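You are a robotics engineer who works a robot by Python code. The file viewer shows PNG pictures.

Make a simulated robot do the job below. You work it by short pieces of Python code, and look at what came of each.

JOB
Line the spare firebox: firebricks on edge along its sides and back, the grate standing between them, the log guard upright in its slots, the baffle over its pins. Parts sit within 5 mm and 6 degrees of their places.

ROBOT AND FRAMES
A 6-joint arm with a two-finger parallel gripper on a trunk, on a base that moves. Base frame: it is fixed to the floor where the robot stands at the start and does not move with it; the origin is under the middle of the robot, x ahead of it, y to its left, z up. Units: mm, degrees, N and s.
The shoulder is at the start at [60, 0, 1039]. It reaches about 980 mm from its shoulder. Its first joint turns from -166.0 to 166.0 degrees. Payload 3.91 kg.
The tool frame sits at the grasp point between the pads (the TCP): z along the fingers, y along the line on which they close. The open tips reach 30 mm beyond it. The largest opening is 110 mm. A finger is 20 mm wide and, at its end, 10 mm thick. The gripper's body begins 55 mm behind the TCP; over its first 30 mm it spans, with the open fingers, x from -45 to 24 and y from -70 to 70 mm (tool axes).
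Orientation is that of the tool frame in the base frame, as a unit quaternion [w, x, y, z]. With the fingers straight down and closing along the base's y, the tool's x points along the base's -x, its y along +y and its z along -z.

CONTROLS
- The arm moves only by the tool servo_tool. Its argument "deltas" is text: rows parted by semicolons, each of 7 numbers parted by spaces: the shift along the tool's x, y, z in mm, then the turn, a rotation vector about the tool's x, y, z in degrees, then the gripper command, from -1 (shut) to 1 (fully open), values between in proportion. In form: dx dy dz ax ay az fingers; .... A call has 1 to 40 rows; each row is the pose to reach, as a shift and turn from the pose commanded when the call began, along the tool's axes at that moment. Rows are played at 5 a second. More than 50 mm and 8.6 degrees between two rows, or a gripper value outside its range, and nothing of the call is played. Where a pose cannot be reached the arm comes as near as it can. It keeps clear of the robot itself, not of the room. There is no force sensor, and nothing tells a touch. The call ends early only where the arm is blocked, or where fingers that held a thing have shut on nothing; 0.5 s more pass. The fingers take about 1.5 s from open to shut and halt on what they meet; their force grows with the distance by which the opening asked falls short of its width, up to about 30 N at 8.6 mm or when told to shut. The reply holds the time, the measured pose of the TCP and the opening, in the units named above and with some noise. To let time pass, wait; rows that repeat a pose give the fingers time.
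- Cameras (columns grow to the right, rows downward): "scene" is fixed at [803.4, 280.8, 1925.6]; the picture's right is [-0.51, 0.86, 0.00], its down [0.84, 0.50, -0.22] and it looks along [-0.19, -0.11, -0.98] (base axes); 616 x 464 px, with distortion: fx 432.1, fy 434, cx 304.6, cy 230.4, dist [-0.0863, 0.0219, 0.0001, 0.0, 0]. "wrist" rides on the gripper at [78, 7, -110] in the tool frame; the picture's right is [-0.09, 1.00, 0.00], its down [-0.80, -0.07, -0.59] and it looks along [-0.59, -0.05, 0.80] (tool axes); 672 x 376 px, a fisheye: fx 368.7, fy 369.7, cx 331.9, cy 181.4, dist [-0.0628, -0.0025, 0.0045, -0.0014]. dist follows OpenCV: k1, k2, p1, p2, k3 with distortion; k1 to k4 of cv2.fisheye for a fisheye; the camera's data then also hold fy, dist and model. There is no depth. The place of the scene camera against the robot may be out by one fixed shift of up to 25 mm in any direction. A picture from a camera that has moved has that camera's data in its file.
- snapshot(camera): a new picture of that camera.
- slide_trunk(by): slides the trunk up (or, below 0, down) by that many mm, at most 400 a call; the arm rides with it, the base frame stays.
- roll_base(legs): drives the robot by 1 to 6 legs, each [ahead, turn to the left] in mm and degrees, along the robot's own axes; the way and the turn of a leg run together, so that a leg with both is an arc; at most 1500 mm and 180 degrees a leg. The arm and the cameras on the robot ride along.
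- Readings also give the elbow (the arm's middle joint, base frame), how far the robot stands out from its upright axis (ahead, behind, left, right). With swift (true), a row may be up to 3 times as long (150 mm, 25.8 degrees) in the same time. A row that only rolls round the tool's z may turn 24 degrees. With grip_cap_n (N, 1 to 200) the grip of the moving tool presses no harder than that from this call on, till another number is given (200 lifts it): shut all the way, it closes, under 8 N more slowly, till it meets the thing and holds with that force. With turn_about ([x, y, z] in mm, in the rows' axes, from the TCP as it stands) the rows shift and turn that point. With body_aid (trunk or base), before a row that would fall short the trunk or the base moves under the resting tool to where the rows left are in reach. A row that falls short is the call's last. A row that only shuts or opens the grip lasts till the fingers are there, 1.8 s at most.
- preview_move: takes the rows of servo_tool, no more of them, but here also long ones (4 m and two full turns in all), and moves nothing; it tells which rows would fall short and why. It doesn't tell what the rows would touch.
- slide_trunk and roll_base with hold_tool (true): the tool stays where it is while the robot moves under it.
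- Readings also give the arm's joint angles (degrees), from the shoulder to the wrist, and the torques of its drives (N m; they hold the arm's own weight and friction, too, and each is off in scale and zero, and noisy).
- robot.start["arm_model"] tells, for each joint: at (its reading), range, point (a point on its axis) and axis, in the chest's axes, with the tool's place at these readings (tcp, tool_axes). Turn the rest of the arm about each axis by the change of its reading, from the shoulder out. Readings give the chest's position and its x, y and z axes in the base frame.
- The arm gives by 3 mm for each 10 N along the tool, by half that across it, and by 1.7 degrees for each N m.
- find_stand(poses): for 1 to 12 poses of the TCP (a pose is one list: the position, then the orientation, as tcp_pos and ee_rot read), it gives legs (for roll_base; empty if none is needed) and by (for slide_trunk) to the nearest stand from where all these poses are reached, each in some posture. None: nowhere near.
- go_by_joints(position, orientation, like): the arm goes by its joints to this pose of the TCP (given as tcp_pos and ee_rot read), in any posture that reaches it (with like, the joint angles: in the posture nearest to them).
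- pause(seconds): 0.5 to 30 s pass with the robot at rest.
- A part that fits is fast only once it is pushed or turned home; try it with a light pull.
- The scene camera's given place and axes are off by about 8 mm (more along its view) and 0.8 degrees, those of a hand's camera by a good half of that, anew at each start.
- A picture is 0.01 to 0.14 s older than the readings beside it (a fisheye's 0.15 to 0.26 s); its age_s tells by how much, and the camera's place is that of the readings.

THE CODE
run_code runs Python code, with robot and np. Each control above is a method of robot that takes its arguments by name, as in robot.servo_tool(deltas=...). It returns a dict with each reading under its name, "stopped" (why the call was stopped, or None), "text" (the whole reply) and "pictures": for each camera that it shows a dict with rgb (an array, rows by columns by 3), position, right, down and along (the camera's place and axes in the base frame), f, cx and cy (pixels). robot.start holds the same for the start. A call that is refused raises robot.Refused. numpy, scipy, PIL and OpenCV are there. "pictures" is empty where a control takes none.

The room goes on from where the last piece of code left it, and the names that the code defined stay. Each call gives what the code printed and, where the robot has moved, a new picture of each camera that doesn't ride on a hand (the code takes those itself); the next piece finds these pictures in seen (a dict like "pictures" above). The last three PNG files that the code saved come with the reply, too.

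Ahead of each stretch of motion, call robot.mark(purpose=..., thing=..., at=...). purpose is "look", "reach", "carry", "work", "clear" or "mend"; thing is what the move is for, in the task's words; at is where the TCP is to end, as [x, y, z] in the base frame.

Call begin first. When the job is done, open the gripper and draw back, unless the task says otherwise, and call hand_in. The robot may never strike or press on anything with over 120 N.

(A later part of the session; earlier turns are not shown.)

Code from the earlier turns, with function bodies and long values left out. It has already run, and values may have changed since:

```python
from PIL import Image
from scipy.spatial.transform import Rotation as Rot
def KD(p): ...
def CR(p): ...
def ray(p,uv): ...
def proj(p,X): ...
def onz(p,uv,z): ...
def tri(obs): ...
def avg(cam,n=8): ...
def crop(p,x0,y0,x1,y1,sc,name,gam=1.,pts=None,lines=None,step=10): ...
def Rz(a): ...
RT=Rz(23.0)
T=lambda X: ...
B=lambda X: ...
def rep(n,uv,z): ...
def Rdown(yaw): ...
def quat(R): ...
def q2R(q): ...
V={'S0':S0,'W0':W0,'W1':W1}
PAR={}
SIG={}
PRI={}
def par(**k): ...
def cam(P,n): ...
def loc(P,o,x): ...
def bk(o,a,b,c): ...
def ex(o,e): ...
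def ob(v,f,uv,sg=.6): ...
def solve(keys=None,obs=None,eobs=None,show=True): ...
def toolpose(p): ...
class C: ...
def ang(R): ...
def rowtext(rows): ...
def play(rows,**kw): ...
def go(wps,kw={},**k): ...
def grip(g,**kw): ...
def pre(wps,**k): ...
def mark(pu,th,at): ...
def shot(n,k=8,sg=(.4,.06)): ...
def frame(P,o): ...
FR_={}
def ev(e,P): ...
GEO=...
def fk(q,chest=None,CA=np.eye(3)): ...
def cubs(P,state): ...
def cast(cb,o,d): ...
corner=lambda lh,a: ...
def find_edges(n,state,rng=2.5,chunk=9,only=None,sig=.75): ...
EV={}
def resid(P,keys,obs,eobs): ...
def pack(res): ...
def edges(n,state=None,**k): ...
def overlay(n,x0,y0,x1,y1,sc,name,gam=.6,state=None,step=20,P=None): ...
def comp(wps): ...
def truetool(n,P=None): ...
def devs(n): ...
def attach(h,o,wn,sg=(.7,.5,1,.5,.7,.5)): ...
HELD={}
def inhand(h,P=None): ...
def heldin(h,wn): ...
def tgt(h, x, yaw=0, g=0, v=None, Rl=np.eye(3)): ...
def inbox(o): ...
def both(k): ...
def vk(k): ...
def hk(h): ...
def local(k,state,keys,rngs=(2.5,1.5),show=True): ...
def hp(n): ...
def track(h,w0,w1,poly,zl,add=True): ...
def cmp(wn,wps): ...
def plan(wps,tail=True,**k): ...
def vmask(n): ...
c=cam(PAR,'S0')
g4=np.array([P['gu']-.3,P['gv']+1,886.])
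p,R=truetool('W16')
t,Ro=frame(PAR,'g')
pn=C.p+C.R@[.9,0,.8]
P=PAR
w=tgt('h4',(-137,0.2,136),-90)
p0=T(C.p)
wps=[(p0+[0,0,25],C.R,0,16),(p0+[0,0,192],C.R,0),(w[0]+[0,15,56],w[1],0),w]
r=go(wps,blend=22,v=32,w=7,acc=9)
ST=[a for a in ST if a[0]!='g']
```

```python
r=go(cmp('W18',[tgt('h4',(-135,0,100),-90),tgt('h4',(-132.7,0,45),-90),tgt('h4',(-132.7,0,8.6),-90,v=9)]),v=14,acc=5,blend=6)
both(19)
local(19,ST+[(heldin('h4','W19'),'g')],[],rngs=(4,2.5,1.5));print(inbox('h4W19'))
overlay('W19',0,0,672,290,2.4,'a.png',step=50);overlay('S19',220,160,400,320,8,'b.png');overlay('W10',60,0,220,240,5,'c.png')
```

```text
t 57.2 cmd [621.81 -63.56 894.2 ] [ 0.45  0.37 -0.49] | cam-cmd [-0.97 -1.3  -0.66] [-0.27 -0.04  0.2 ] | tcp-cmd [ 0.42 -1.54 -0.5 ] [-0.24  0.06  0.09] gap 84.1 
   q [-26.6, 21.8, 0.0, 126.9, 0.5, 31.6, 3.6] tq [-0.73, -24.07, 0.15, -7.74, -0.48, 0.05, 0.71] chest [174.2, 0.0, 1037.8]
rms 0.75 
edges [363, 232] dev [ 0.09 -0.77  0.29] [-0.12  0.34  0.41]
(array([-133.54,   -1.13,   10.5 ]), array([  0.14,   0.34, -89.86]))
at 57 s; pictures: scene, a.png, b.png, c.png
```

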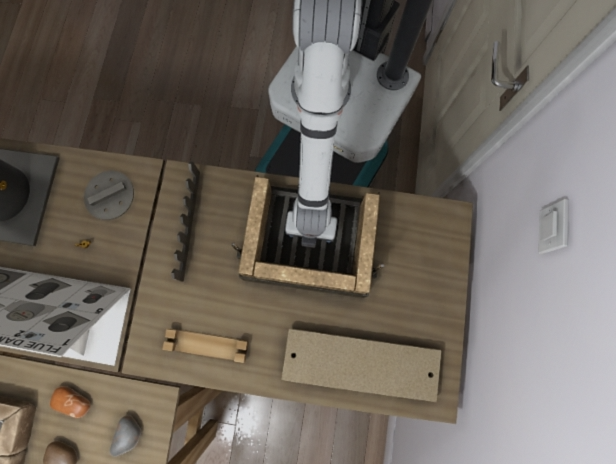

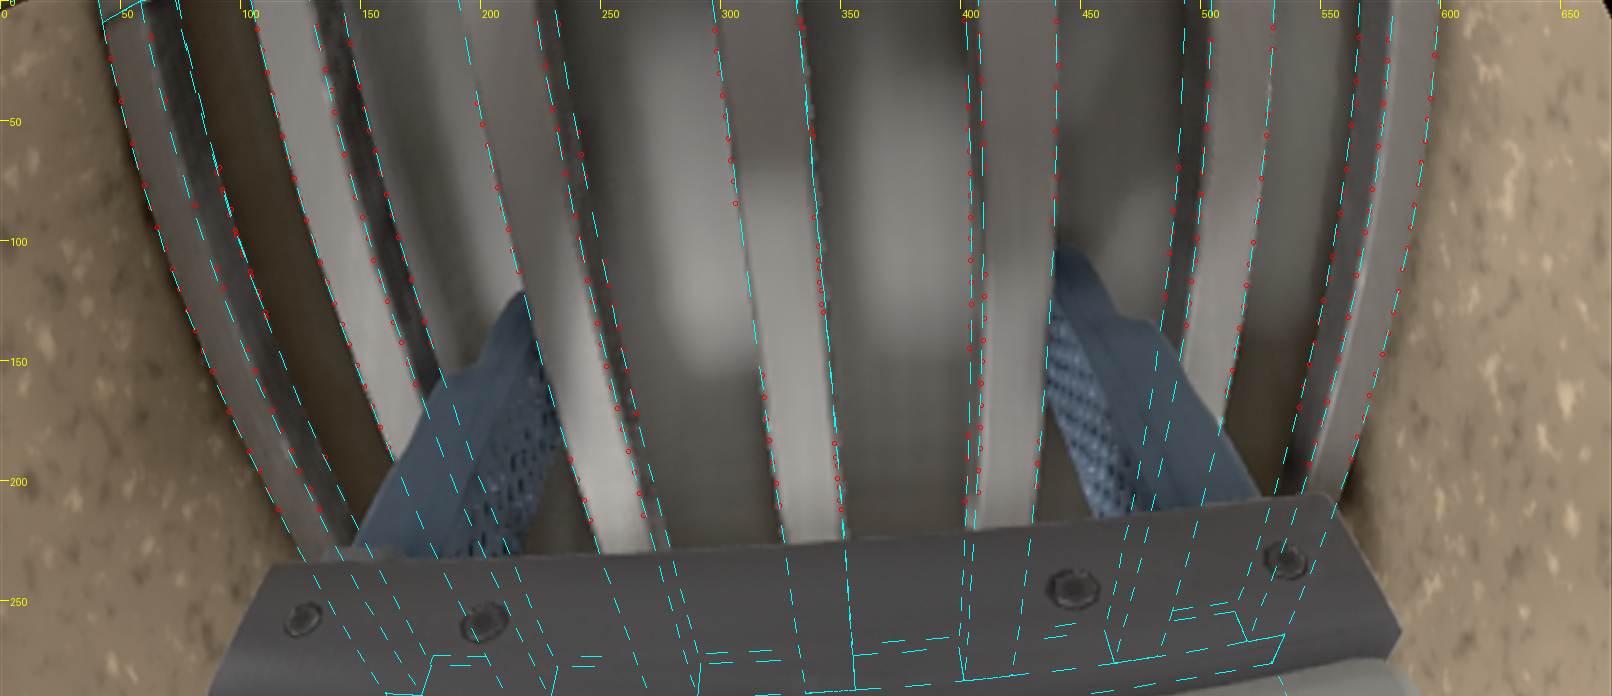

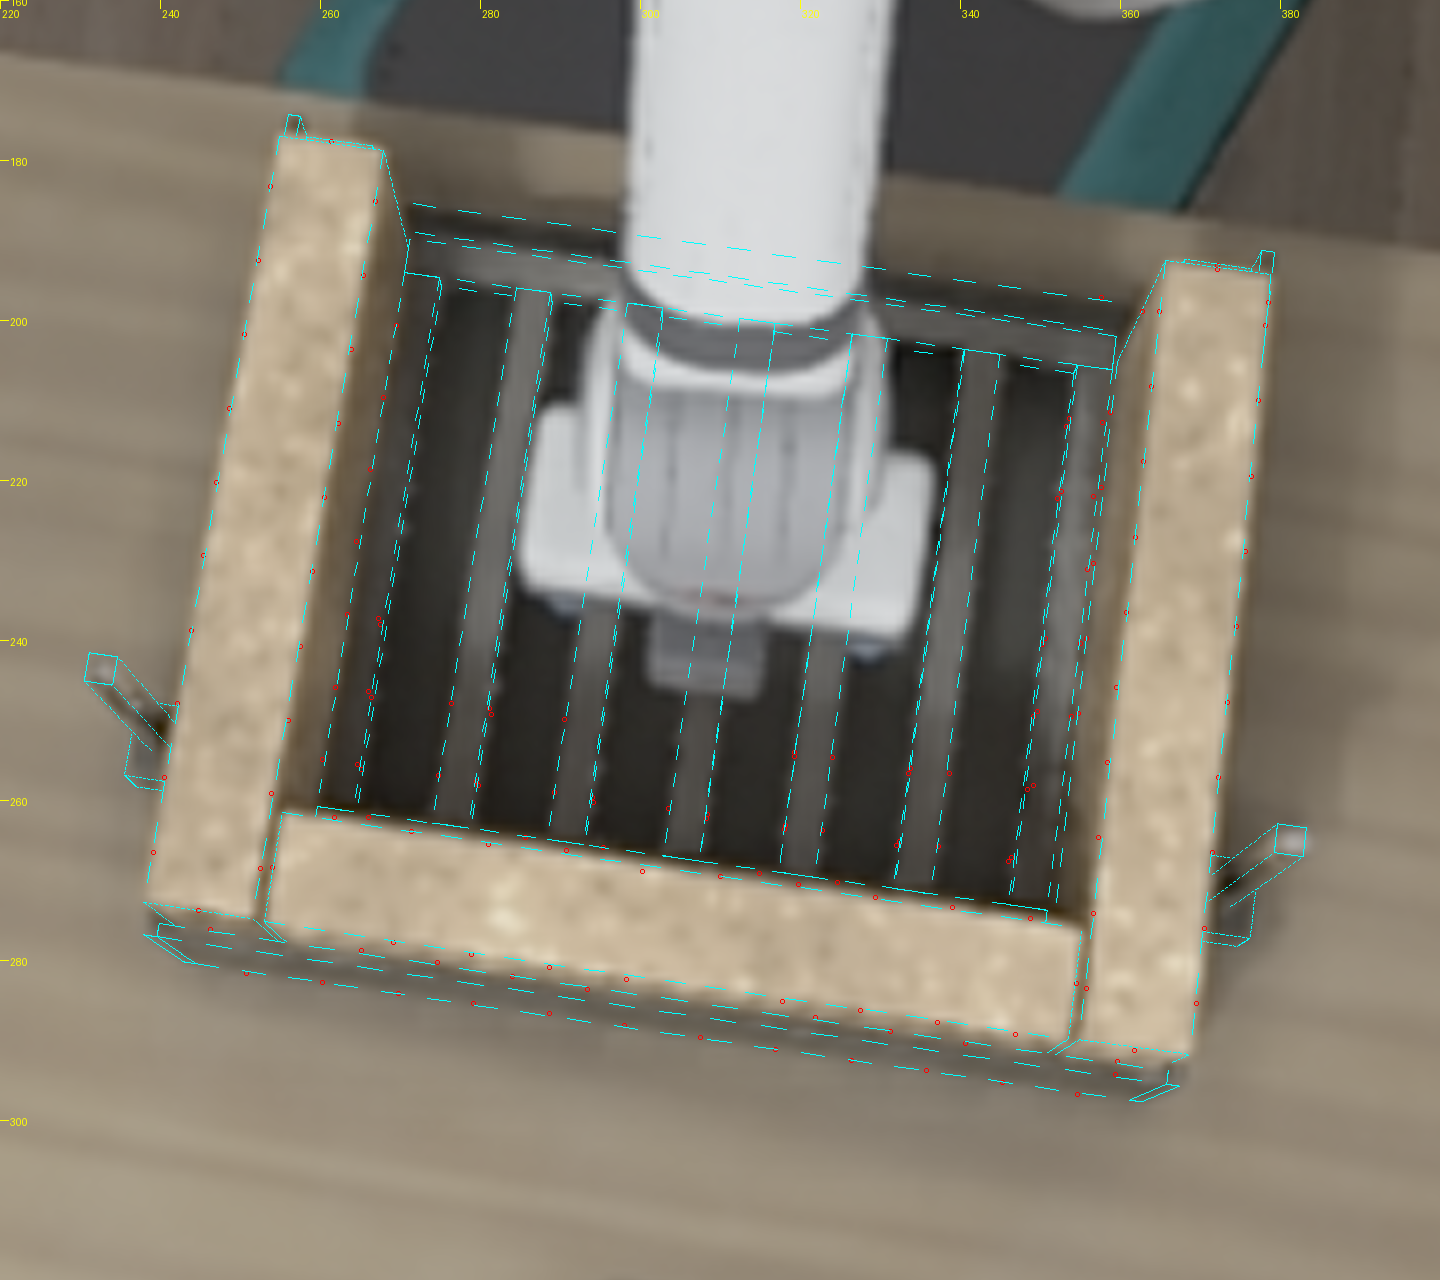

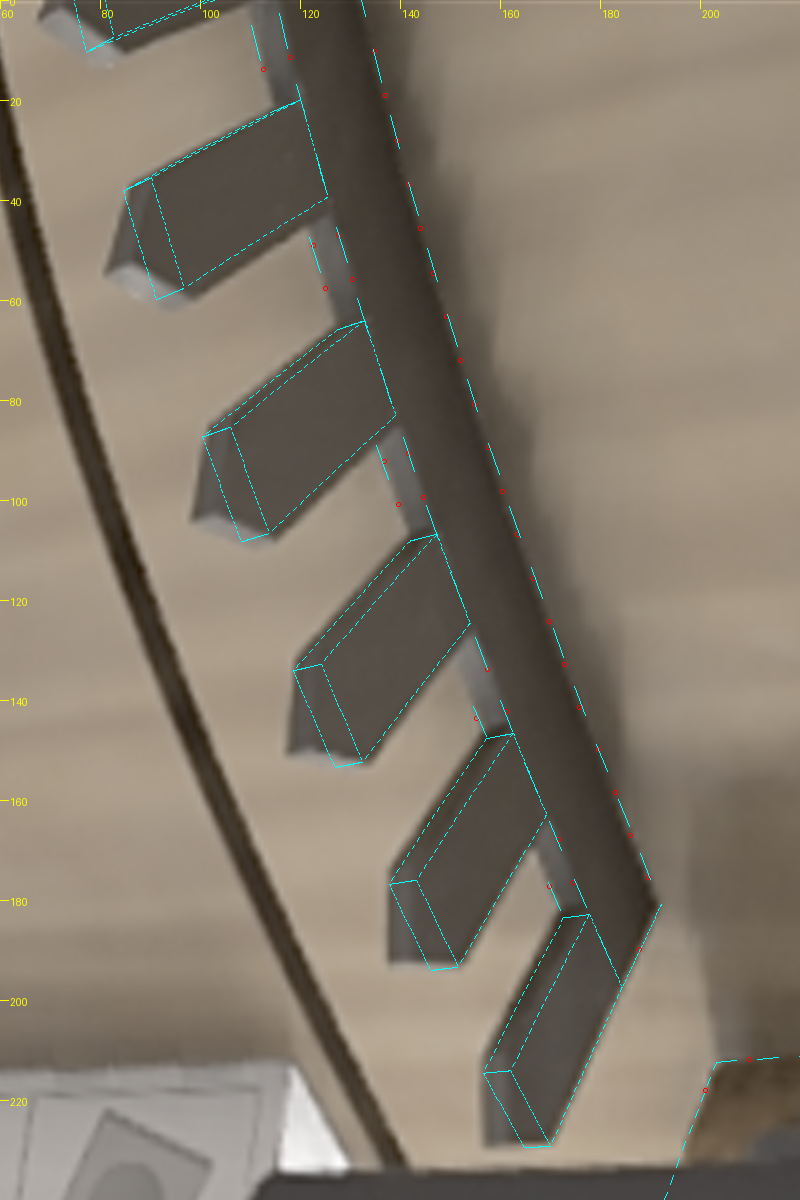

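```python
GEO['q']=['((-qL/2,-qT/2,0),(qL/2,qT/2,qB))']+[f'(({i}*(qL-qw)/6-qw/2,-qT/2,qB),({i}*(qL-qw)/6+qw/2,qT/2,76))' for i in range(-3,4)]+[f'!(({i}*(qL-qw)/6-qw/4,-qT/2,76),({i}*(qL-qw)/6+qw/4,qT/2,qH-3))' for i in range(-3,4)]
PAR['qw']=PRI['qw']=24;PAR['qH']=PRI['qH']=90
_fe=find_edges
def find_edges(n,state,**k):
    res,l=_fe(n,state,**k);return [x for x in res if not(',76))' in x[1] and x[2][2]==x[3][2])],l
tip=lambda i,s:ex('q',f'({i}*(qL-qw)/6,{s}*qT/2,qH)')
for i,uv in zip((-1,0,1,2,3),[(80.3,54.7),(97.7,104.3),(117,151),(137.4,192.6),(156.6,229.2)]): ob('W10',tip(i,-1),uv,.7)
ob('W8',tip(3,1),(496,60),1);ob('W8',tip(3,-1),(481.5,59),1)
qk=['qu','qv','qa','qL','qT','qB','qH','qw']
for rg in(2.5,1.5):
    for n in('W0','W1','W2','W3','W8','W10','W11','W18'): edges(n,rng=rg)
    solve(qk,None,{n:EV[n] for n in EV if n[0]=='W' or n=='S0'})
EV.pop('W19');EV.pop('S19')
overlay('W10',60,0,220,240,5,'c.png');overlay('W0',250,120,360,230,8,'b.png')
```

```text
rms 0.69 qu=636.49±0.05 qv=-377.70±0.05 qa=2.46±0.03 qL=293.42±0.19 qT=6.61±0.07 qB=29.65±0.12 qH=90.84±0.38 qw=23.39±0.07
rms 0.59 qu=636.65±0.04 qv=-377.87±0.05 qa=2.43±0.03 qL=293.45±0.14 qT=6.67±0.06 qB=29.35±0.12 qH=90.63±0.35 qw=23.25±0.06
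at 57 s; pictures: c.png, b.png
```

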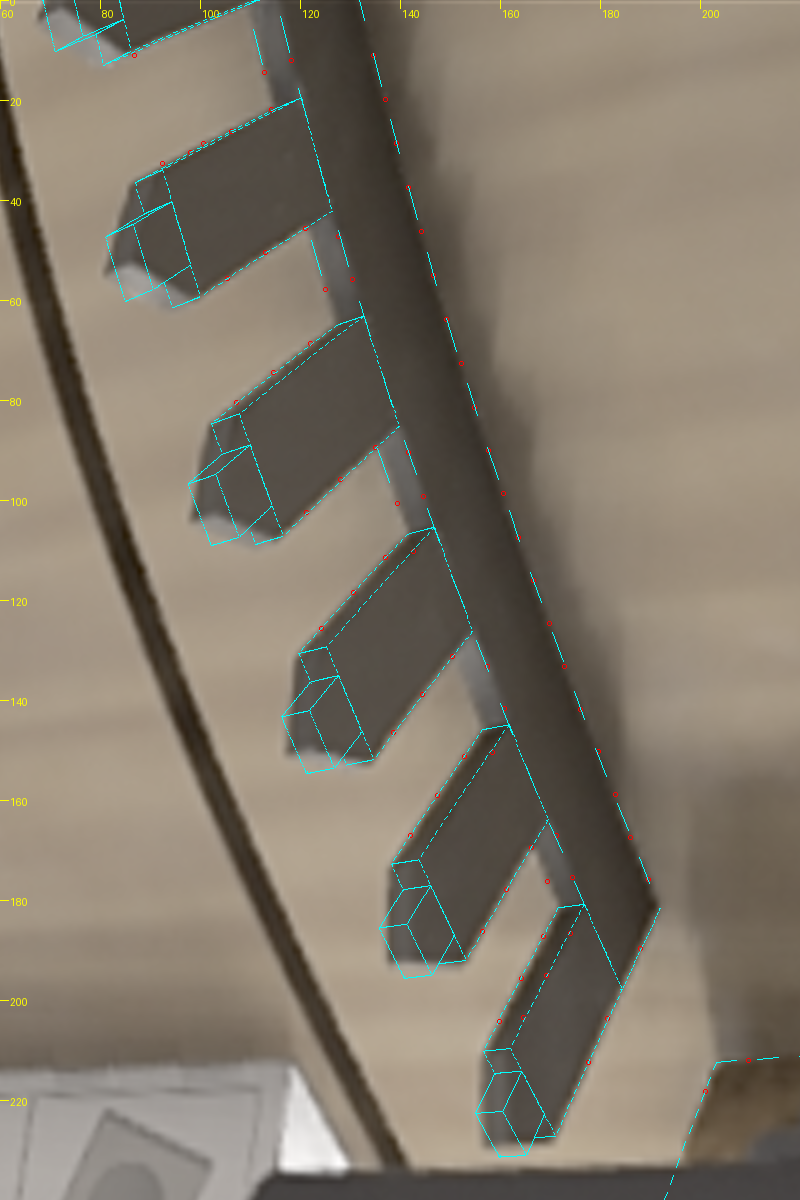

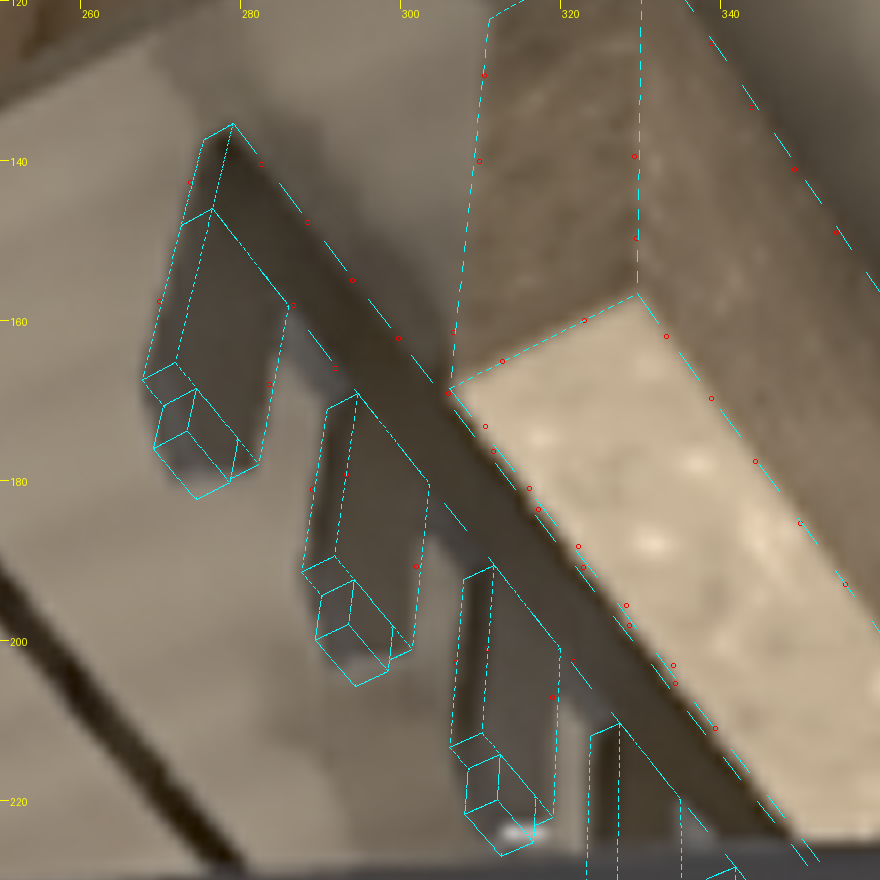

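```python
mark('clear','grate',T(C.p)+[0,0,165])
r=play([(C.p+[0,0,-.3],C.R,98)])
assert r['finger_gap']>93
P=PAR;p0=T(C.p);g5=np.array([P['qu'],P['qv']+.5,922.])
mark('reach','log guard',g5)
wps=[(p0+[0,0,40],C.R,98,25),(p0+[0,0,165],C.R,98),(g5+[0,0,138],Rdown(P['qa']),40),(g5,Rdown(P['qa']),40,24)]
pre(wps);r=go(wps,blend=30,v=42,w=8)
both(20)
par(ru=(P['bu']-133,2),rv=(P['bv'],2),ra=(-90.2,1));FR_['r']=lambda P:(B([P['ru'],P['rv'],P['zt']+P['ft']]),RT@Rz(P['ra']))
ST=ST+[('r','g')]
local(20,ST,['ru','rv','ra'],rngs=(4,2.5,1.5));solve();print(inbox('p1'),inbox('p2'),inbox('p3'),inbox('r'),devs('W20'))
p,R=truetool('W20');t,Ro=frame(PAR,'q');print(R.T@(t-p),ang(R))
overlay('W20',0,0,672,290,2.4,'a.png',step=50);overlay('S20',220,160,400,320,8,'b.png')
```

```text
t 57.8 cmd [621.81 -63.56 893.9 ] [ 0.45  0.37 -0.49] | cam-cmd [-0.32 -0.31 -0.5 ] [-0.14 -0.03  0.08] | tcp-cmd [ 0.96 -0.79 -1.6 ] [-0.24  0.06  0.09] gap 98.1 
   q [-26.6, 22.1, 0.0, 126.8, 0.5, 31.4, 3.6] tq [0.08, -17.72, 0.21, -4.68, 0.06, -0.11, 0.01] chest [173.0, -0.6, 1039.3]
every row is in reach
t 62.4 cmd [ 636.65 -377.37  922.  ] [0.   0.   2.43] | cam-cmd [-0.17 -1.88  0.32] [ 0.38  0.12 -0.1 ] | tcp-cmd [-1.04 -1.71 -1.3 ] [ 0.27  0.18 -0.13] gap 39.6 
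   q [11.3, 29.4, 0.0, 107.2, 0.1, 43.7, -36.7] tq [0.29, -21.5, 0.17, -6.32, 0.04, -0.03, 0.05] chest [173.4, -0.7, 1039.2]
rms 0.56 ru=621.77±0.41 rv=-63.75±0.08 ra=-90.09±0.10
edges [71, 335] dev [ 0.49 -0.29 -0.01] [ 0.29  0.21 -0.15]
rms 0.52 wpx=-2.73±0.23 wrx=-0.32±0.04 spx=-12.87±0.98 srx=-0.62±0.05 wpy=0.31±0.17 wry=-0.19±0.05 spy=1.46±0.83 sry=0.03±0.04 wpz=1.13±0.34 wrz=0.09±0.05 spz=17.74±1.36 srz=-0.10±0.06 zt=847.10±0.36 bu=755.13±0.37 bv=-64.18±0.33 ba=-0.23±0.06 hw=149.00±0.20 wt=3.89±0.06 ft=9.89±0.11 wh=84.36±0.15 df=250.36±0.34 pu=60.94±0.79 ph=165.43±0.41 pz=156.62±1.18 L=228.61±0.31 Wd=31.26±0.06 H=113.05±0.16 b1u=607.50±0.38 b1v=-309.06±0.32 b1a=2.70±0.07 b2u=805.32±0.52 b2v=-437.20±0.46 b2a=2.19±0.09 b3u=843.10±0.45 b3v=-254.81±0.36 b3a=91.25±0.07 gu=690.35±0.48 gv=236.57±0.60 ga=0.75±0.06 gL=227.63±0.30 gW=195.09±0.28 gH=25.35±0.19 fu=920.13±0.57 fv=101.10±0.51 fa=-0.20±0.06 fL=370.59±0.50 fW=119.94±0.18 fH=33.05±0.18 fT=19.67±0.11 s0=232.29±0.31 st=3.90±0.14 sf=4.28±0.22 sl=21.22±0.20 sh=65.02±0.39 sz=25.15±0.23 tipw=9.20±0.19 tipz=31.38±0.48 biasW=-0.03±0.01 biasS=0.11±0.01 qu=636.55±0.40 qv=-378.06±0.36 qa=2.51±0.07 qL=293.40±0.41 qT=6.68±0.06 qB=29.28±0.16 qH=90.81±0.39 qw=23.26±0.07 gb=11.24±0.03 gt=10.16±0.06 h1x=-0.06±0.12 h1y=-0.14±0.14 h1z=0.08±0.12 h1rx=0.21±0.16 h1ry=0.09±0.11 h1rz=0.03±0.08 p1u=639.24±0.37 p1v=69.08±0.43 p1a=0.29±0.08 p2u=638.18±0.45 p2v=-196.23±0.29 p2a=-0.27±0.10 p3u=737.88±0.39 p3v=-63.23±0.49 p3a=89.75±0.16 h2x=0.19±0.35 h2y=-0.05±0.14 h2z=-0.60±0.27 h2rx=0.06±0.13 h2ry=0.21±0.21 h2rz=0.04±0.08 h3x=-0.19±0.38 h3y=0.57±0.15 h3z=-0.08±0.25 h3rx=0.10±0.23 h3ry=-0.17±0.21 h3rz=-0.11±0.10 h4x=-0.49±0.38 h4y=0.11±0.13 h4z=0.22±0.26 h4rx=0.07±0.05 h4ry=-0.12±0.09 h4rz=0.01±0.07 ru=621.85±0.50 rv=-64.01±0.33 ra=-90.07±0.12
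(array([-116.43,  132.79,    0.  ]), array([0.  , 0.  , 0.52])) (array([-116.42, -132.52,    0.  ]), array([ 0.  ,  0.  , -0.04])) (array([-17.26,   0.88,   0.  ]), array([ 0.  ,  0.  , 89.98])) (array([-133.28,   -0.37,    9.89]), array([  0.  ,   0.  , -89.84])) (array([ 0.38, -0.46,  0.1 ]), array([ 0.27,  0.16, -0.1 ]))
[ 0.29 -0.56 75.  ] [0.27 0.16 2.32]
at 62 s; pictures: scene, a.png, b.png
```

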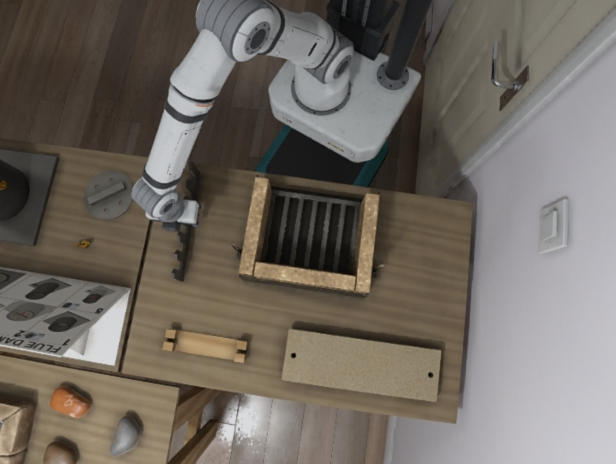

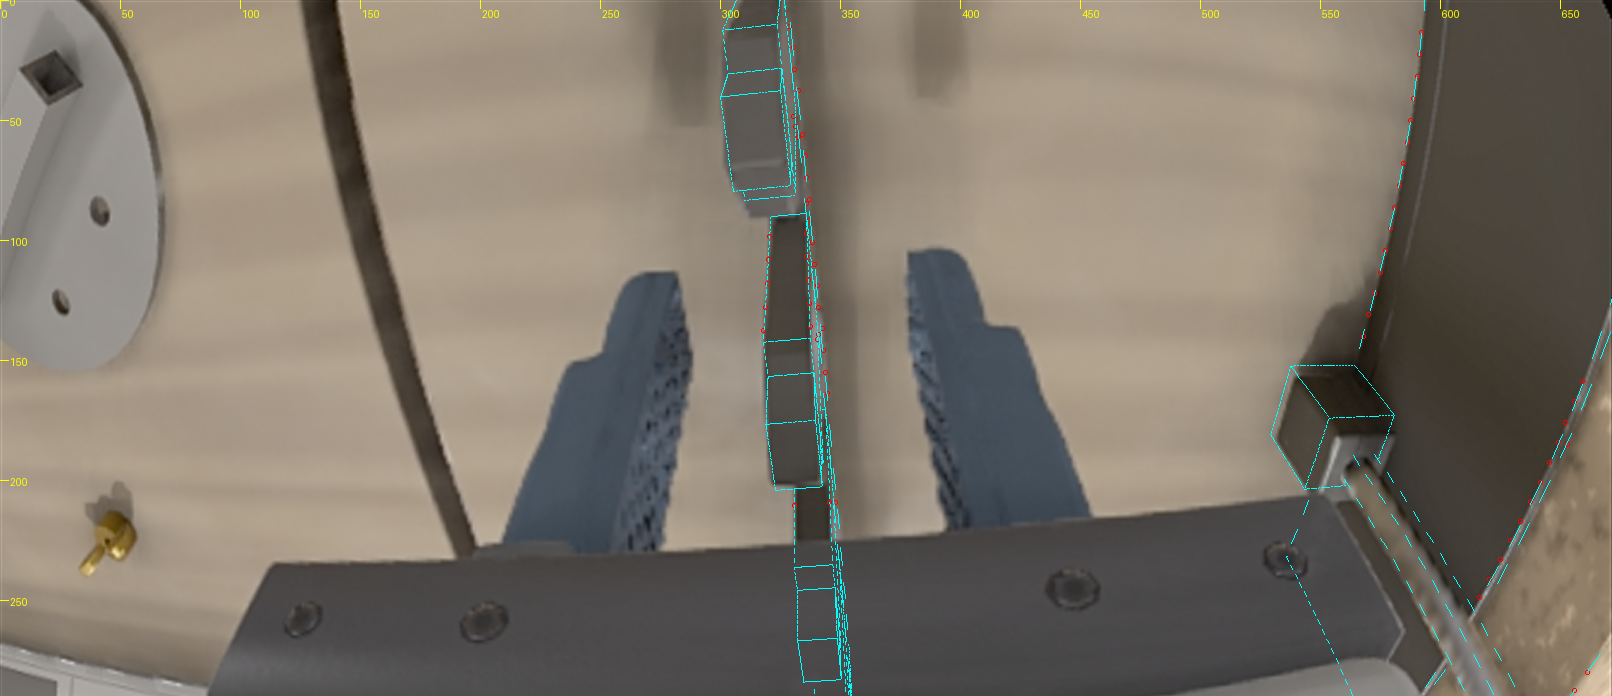

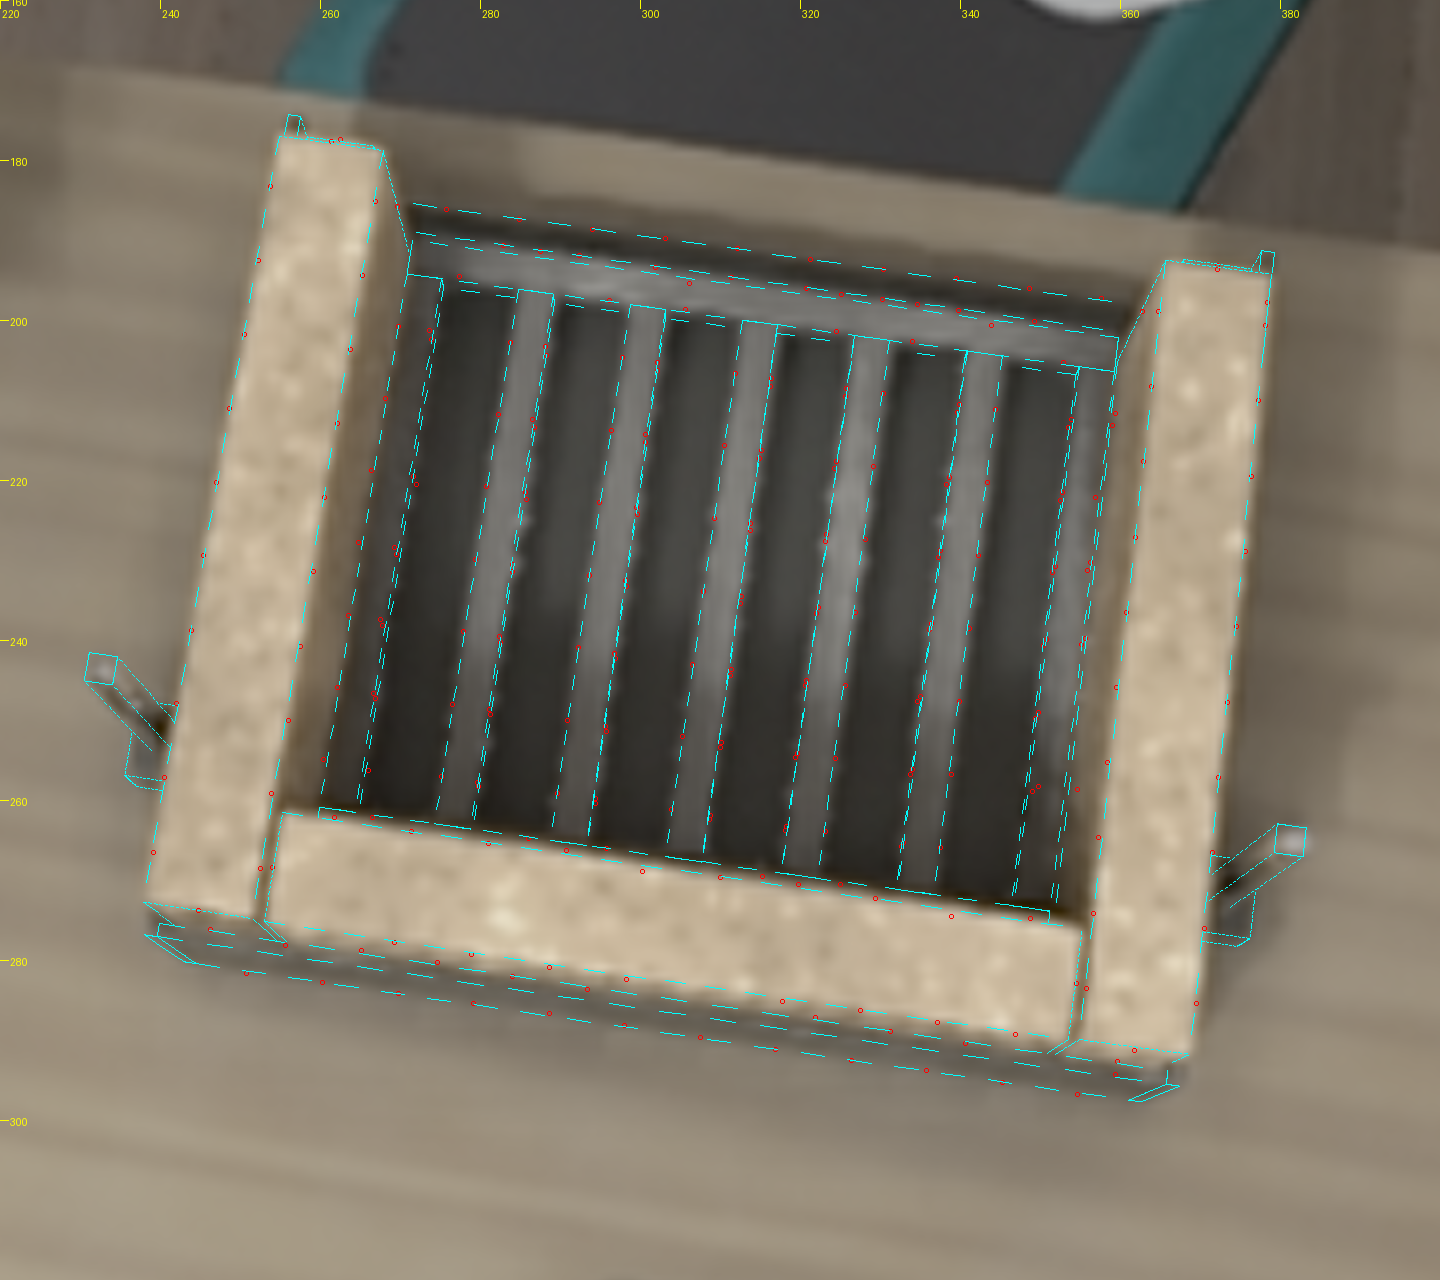

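```python
r=grip(0);shot('W21',sg=(.8,.12))
assert 3<r['finger_gap']<10
for rg in(3,2): edges('W21',ST,rng=rg,only=['b','p2']);solve(vk(21),[],{'W21':EV['W21']})
print(devs('W21'))
attach('h5','q','W21',sg=(.5,.3,.5,.25,.3,.2));EV.pop('W21')
x,R0=HELD['h5'];rv=Rot.from_matrix(R0@np.diag([-1.,1,-1])).as_rotvec();print(np.degrees(rv));HELD['h5']=(x*[1,0,1],Rot.from_rotvec(rv*[0,1,0]).as_matrix()@np.diag([-1.,1,-1]))
P=PAR;us=-(P['s0']+P['st']+P['df']-P['sf'])/2;print(us)
w=tgt('h5',(us,0,97),90);mark('carry','log guard',tgt('h5',(us,0,10),90)[0])
p0=T(C.p)
wps=[(p0+[0,0,25],C.R,0,18),(p0+[0,0,175],C.R,0),(w[0]+[-8,-8,80],w[1],0),w];pre(wps)
r=go(wps,blend=25,v=34,w=7.5,acc=10)
both(22)
ST=[a for a in ST if a[0]!='q']
local(22,ST+[(heldin('h5','W22'),'q')],hk('h5'),rngs=(4,2.5,1.5));print(inbox('h5W22'))
overlay('W22',0,0,672,290,2.4,'a.png',step=50);overlay('S22',230,130,410,240,8,'b.png')
Image.fromarray(np.hstack([V['W21']['rgb'][:230,280:380],V['W22']['rgb'][:230,280:380]]).astype(np.uint8)).resize((1000,1150),Image.BICUBIC).save('c.png')
```

```text
t 63.3 cmd [ 636.65 -377.37  922.  ] [0.   0.   2.43] | cam-cmd [-1.83 -0.59  0.35] [ 0.29  0.17 -0.07] | tcp-cmd [ 0.49 -0.41  0.4 ] [0.27 0.18 0.  ] gap 6.9 
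   q [11.3, 29.4, 0.0, 107.1, 0.1, 43.9, -36.8] tq [0.38, -21.2, 0.12, -6.37, 0.06, -0.07, 0.09] chest [173.3, -0.6, 1039.2]
rms 0.52 
rms 0.63 
(array([-1.82, -0.89,  0.59]), array([ 0.17,  0.16, -0.02]))
in hand [-1.94 -0.09 75.48]
[ 0.17 -0.16 -0.1 ]
-241.1347668390874
every row is in reach
t 68.3 cmd [ 513.99  -64.94 1019.59] [-0.16  0.   89.77] | cam-cmd [-1.21 -1.16 -1.44] [-0.15  0.27  0.1 ] | tcp-cmd [-0.53 -2.01 -0.99] [-0.    0.03 -0.02] gap 6.9 
   q [-27.9, -5.6, 0.0, 137.1, -0.2, 48.7, -84.7] tq [-0.15, -11.93, 0.09, -9.22, 0.0, 0.06, 0.1] chest [173.5, -0.4, 1039.2]
rms 0.62 h5x=0.91±0.27 h5y=-0.08±0.12 h5z=0.19±0.51 h5rx=-0.27±0.14 h5ry=-0.02±0.29 h5rz=-0.05±0.15
edges [345, 317] dev [ 0.21 -1.96  2.73] [0.01 0.18 0.1 ]
(array([-241.37,   -2.82,   99.55]), array([ 0.03,  0.45, 90.15]))
at 68 s; pictures: scene, a.png, b.png, c.png
```

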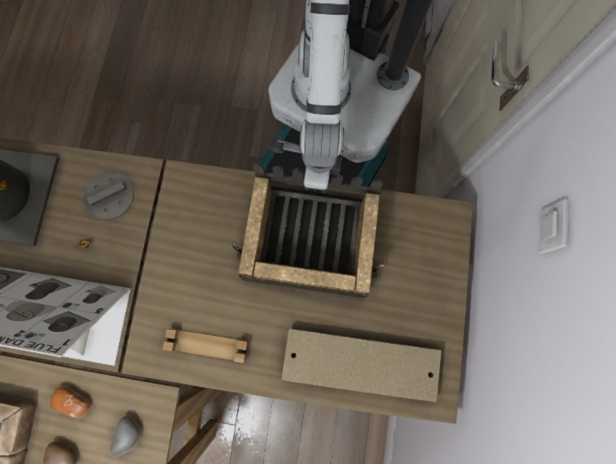

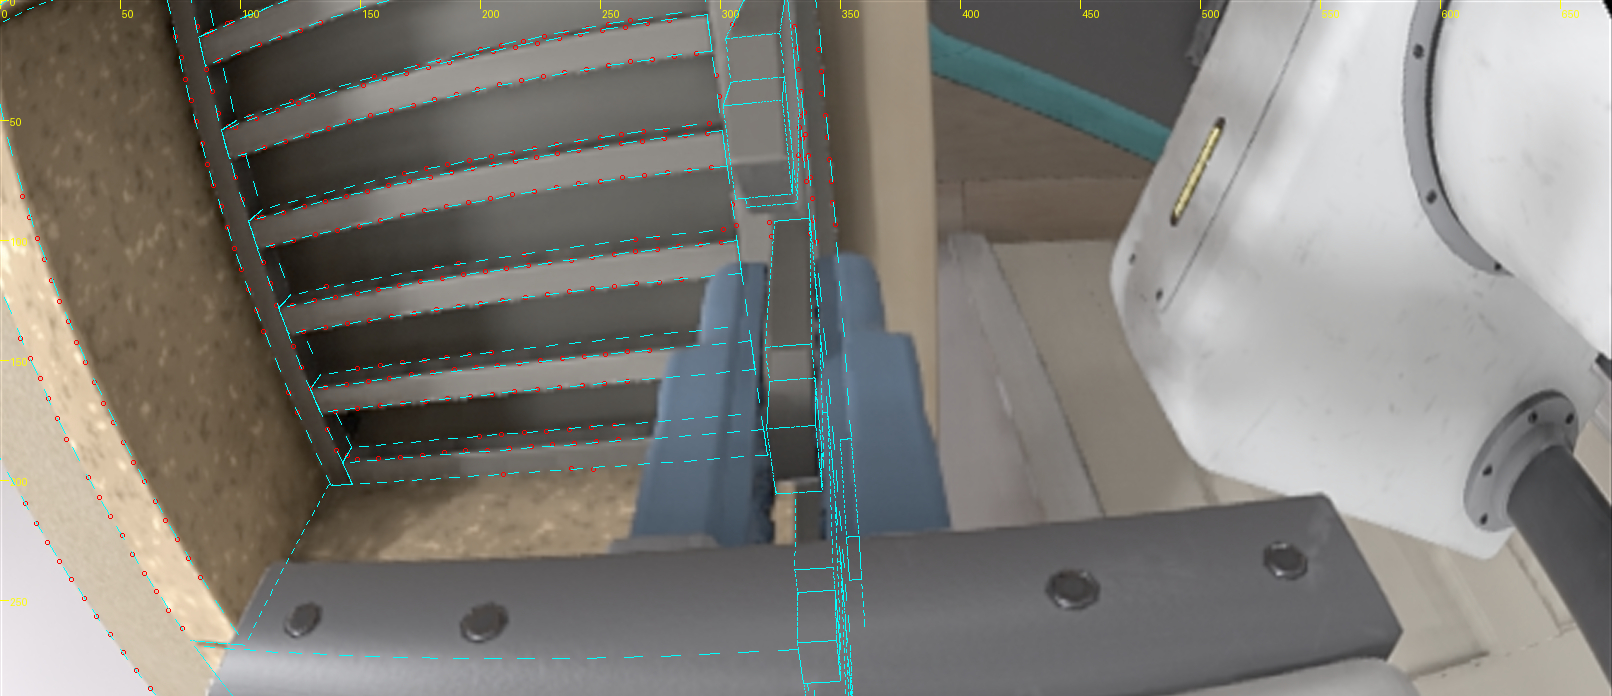

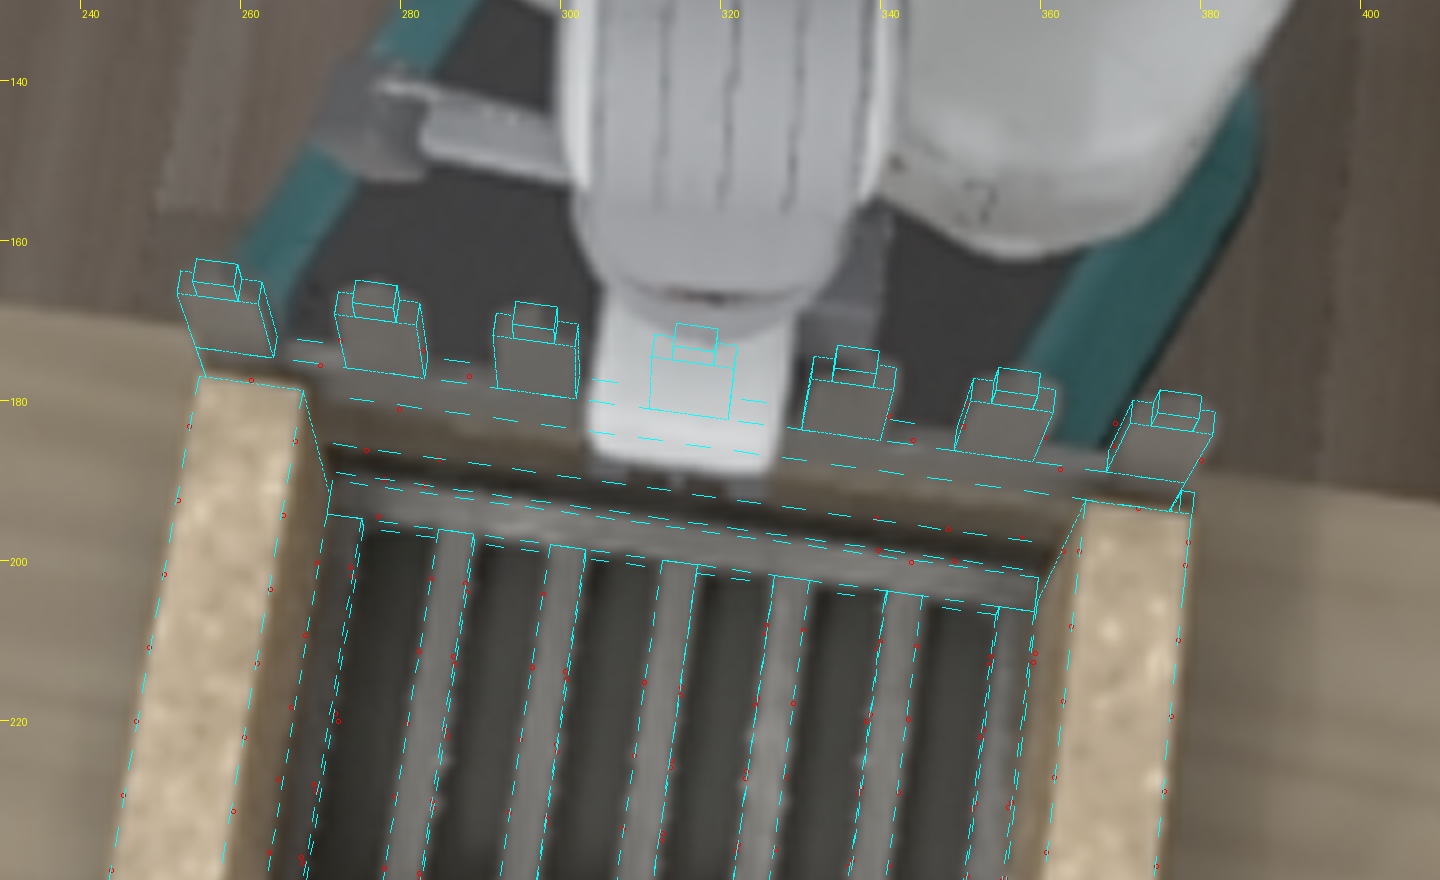

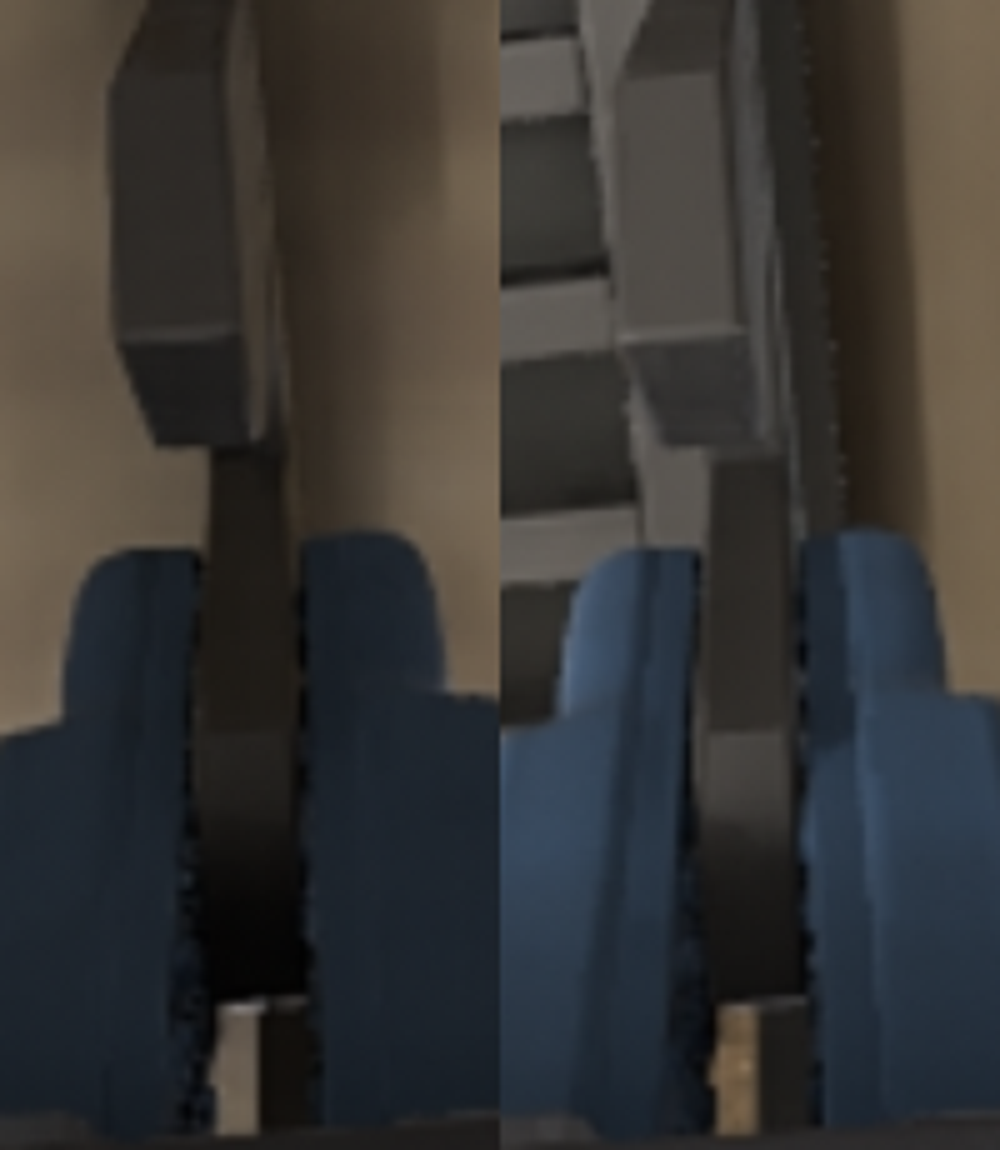

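```python
def hpnt(h,e):
    return lambda P:inhand(h,P)[0]+inhand(h,P)[1]@ev(e,P)
SIG['h5x']=2;PRI['W22pz']=3;SIG['W22pz']=2;SIG['qH']=.4;PRI['qH']=90.6;PRI['qT']=7;SIG['qT']=.1
ob('F',hpnt('h5','(-(qL-qw)/6,0,qH)'),(316,67.2),.7);ob('F',hpnt('h5','(0,0,qH)'),(332.5,200),.9)
for rg in(2.5,1.5):
    solve(hk('h5')+vk(22),None,{n:EV[n] for n in('W22','S22')});edges('W22',rng=rg);edges('S22',rng=rg)
solve(show=False);print(inbox('h5W22'),inhand('h5')[0],devs('W22'),[round(PAR[k],2) for k in hk('h5')])
overlay('W22',260,0,400,230,5,'a.png');overlay('S22',240,150,390,210,10,'b.png',gam=.5)
```

```text
rms 0.58 h5x=0.93±0.22 h5y=-0.00±0.10 h5z=-0.36±0.46 h5rx=-0.20±0.10 h5ry=0.15±0.26 h5rz=-0.09±0.14
rms 0.64 h5x=1.04±0.22 h5y=-0.03±0.10 h5z=-0.30±0.46 h5rx=-0.18±0.11 h5ry=0.31±0.28 h5rz=-0.00±0.13
(array([-241.6 ,   -3.11,  100.23]), array([-0.16,  0.36, 90.14])) [-0.74  0.14 75.17] (array([-0.11, -1.81,  2.83]), array([0.01, 0.21, 0.08])) [1.02, -0.01, -0.32, -0.15, 0.16, -0.05]
at 68 s; pictures: a.png, b.png
```

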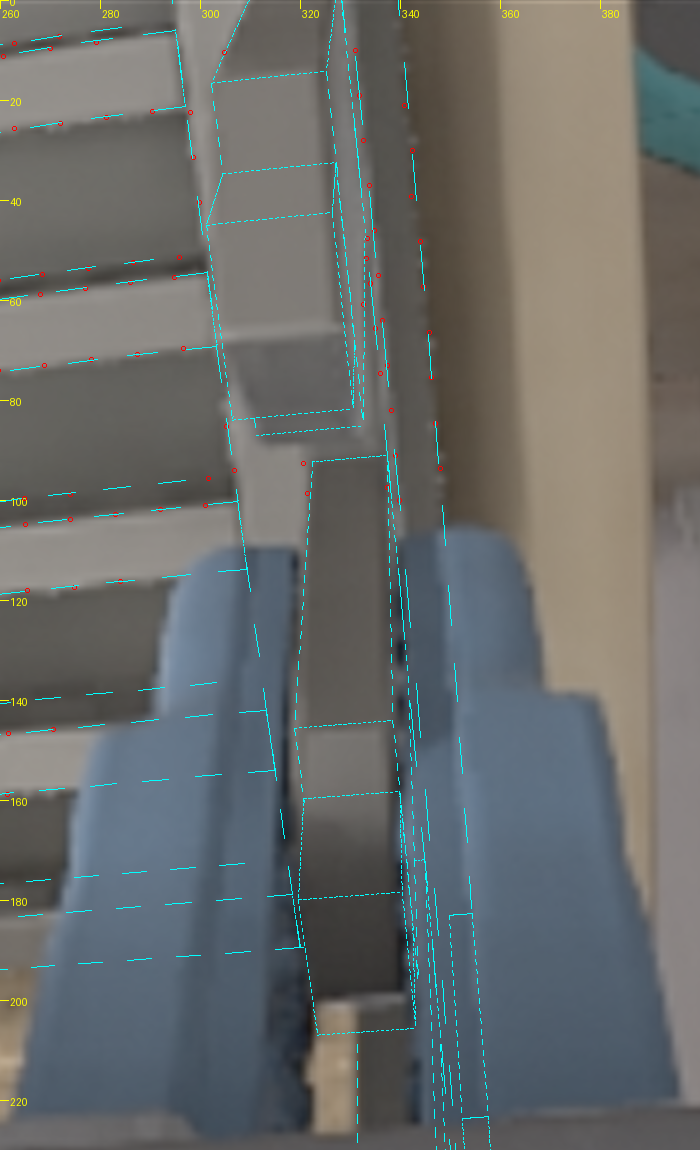

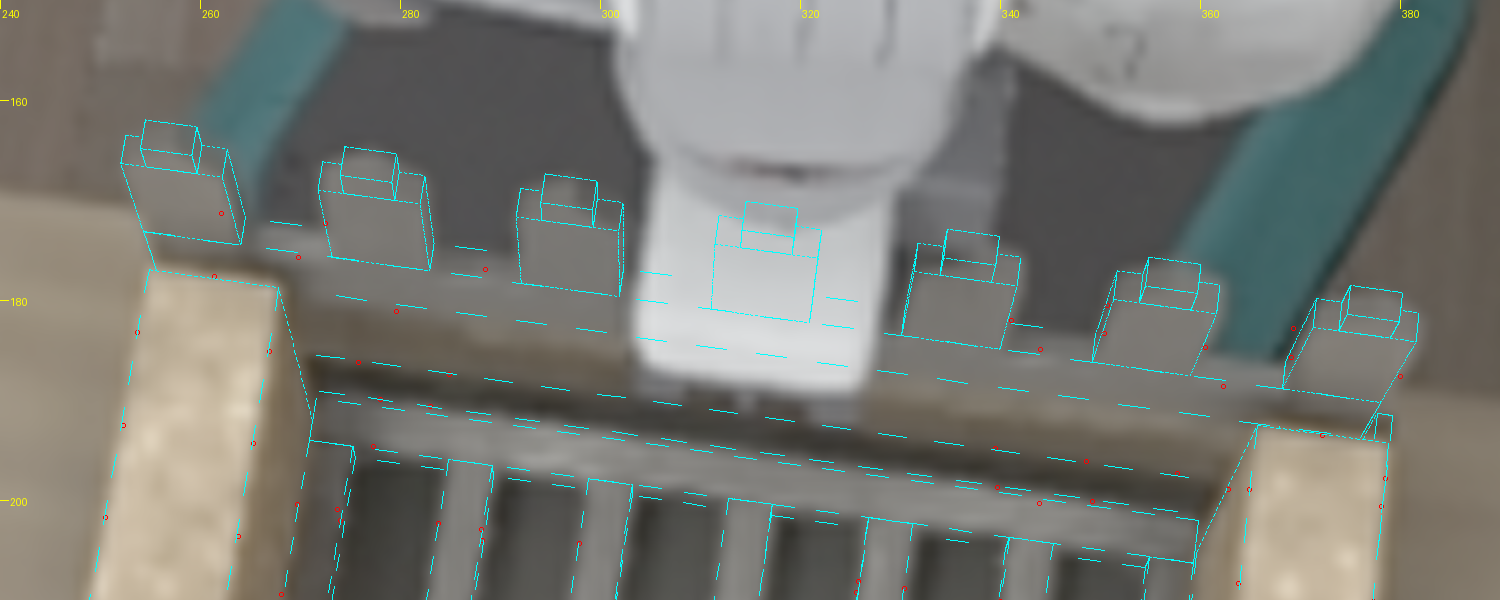

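```python
def cmp(wn,wps,dz=None):
    p,R=truetool(wn);dp=T(p-V[wn]['cp']);dR=R@V[wn]['cR'].T
    if dz is not None: dp[2]=dz
    return [(np.array(a[0],float)-dp,dR.T@a[1],*a[2:]) for a in wps]
P=PAR;us=-(P['s0']+P['st']+P['df']-P['sf'])/2
r=go(cmp('W22',[tgt('h5',(us,-.2,92),90),tgt('h5',(us,-.2,70),90)],dz=-.7),v=8,acc=3,blend=2)
both(23);PRI['W23pz']=1;SIG['W23pz']=1.3
local(23,ST+[(heldin('h5','W23'),'q')],[],rngs=(4,2.5,1.5));print(inbox('h5W23'))
solve(show=False);print(inbox('h5W23'))
overlay('W23',0,0,672,290,2.4,'a.png',step=50);overlay('S23',240,150,390,210,10,'b.png',gam=.5)
Image.fromarray(np.hstack([V['W22']['rgb'][:230,280:380],V['W23']['rgb'][:230,280:380]]).astype(np.uint8)).resize((1000,1150),Image.BICUBIC).save('c.png')
```

```text
t 69.9 cmd [513.96 -62.24 992.89] [ 0.   -0.36 89.63] | cam-cmd [-1.06 -0.22 -0.05] [-0.15  0.1   0.17] | tcp-cmd [-0.37 -1.07 -0.39] [-0.23  0.07  0.12] gap 6.9 
   q [-28.4, -2.9, 0.0, 139.4, -0.2, 43.0, -84.2] tq [-0.16, -12.19, 0.13, -8.76, -0.02, 0.01, 0.07] chest [173.5, -1.3, 1039.4]
rms 0.55 
edges [364, 305] dev [-0.19 -2.29  0.85] [-0.11  0.06  0.18]
(array([-241.05,   -0.83,   71.55]), array([-0.12, -0.15, 90.1 ]))
(array([-241.17,   -0.84,   71.27]), array([-0.17, -0.11, 90.03]))
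at 70 s; pictures: scene, a.png, b.png, c.png
```

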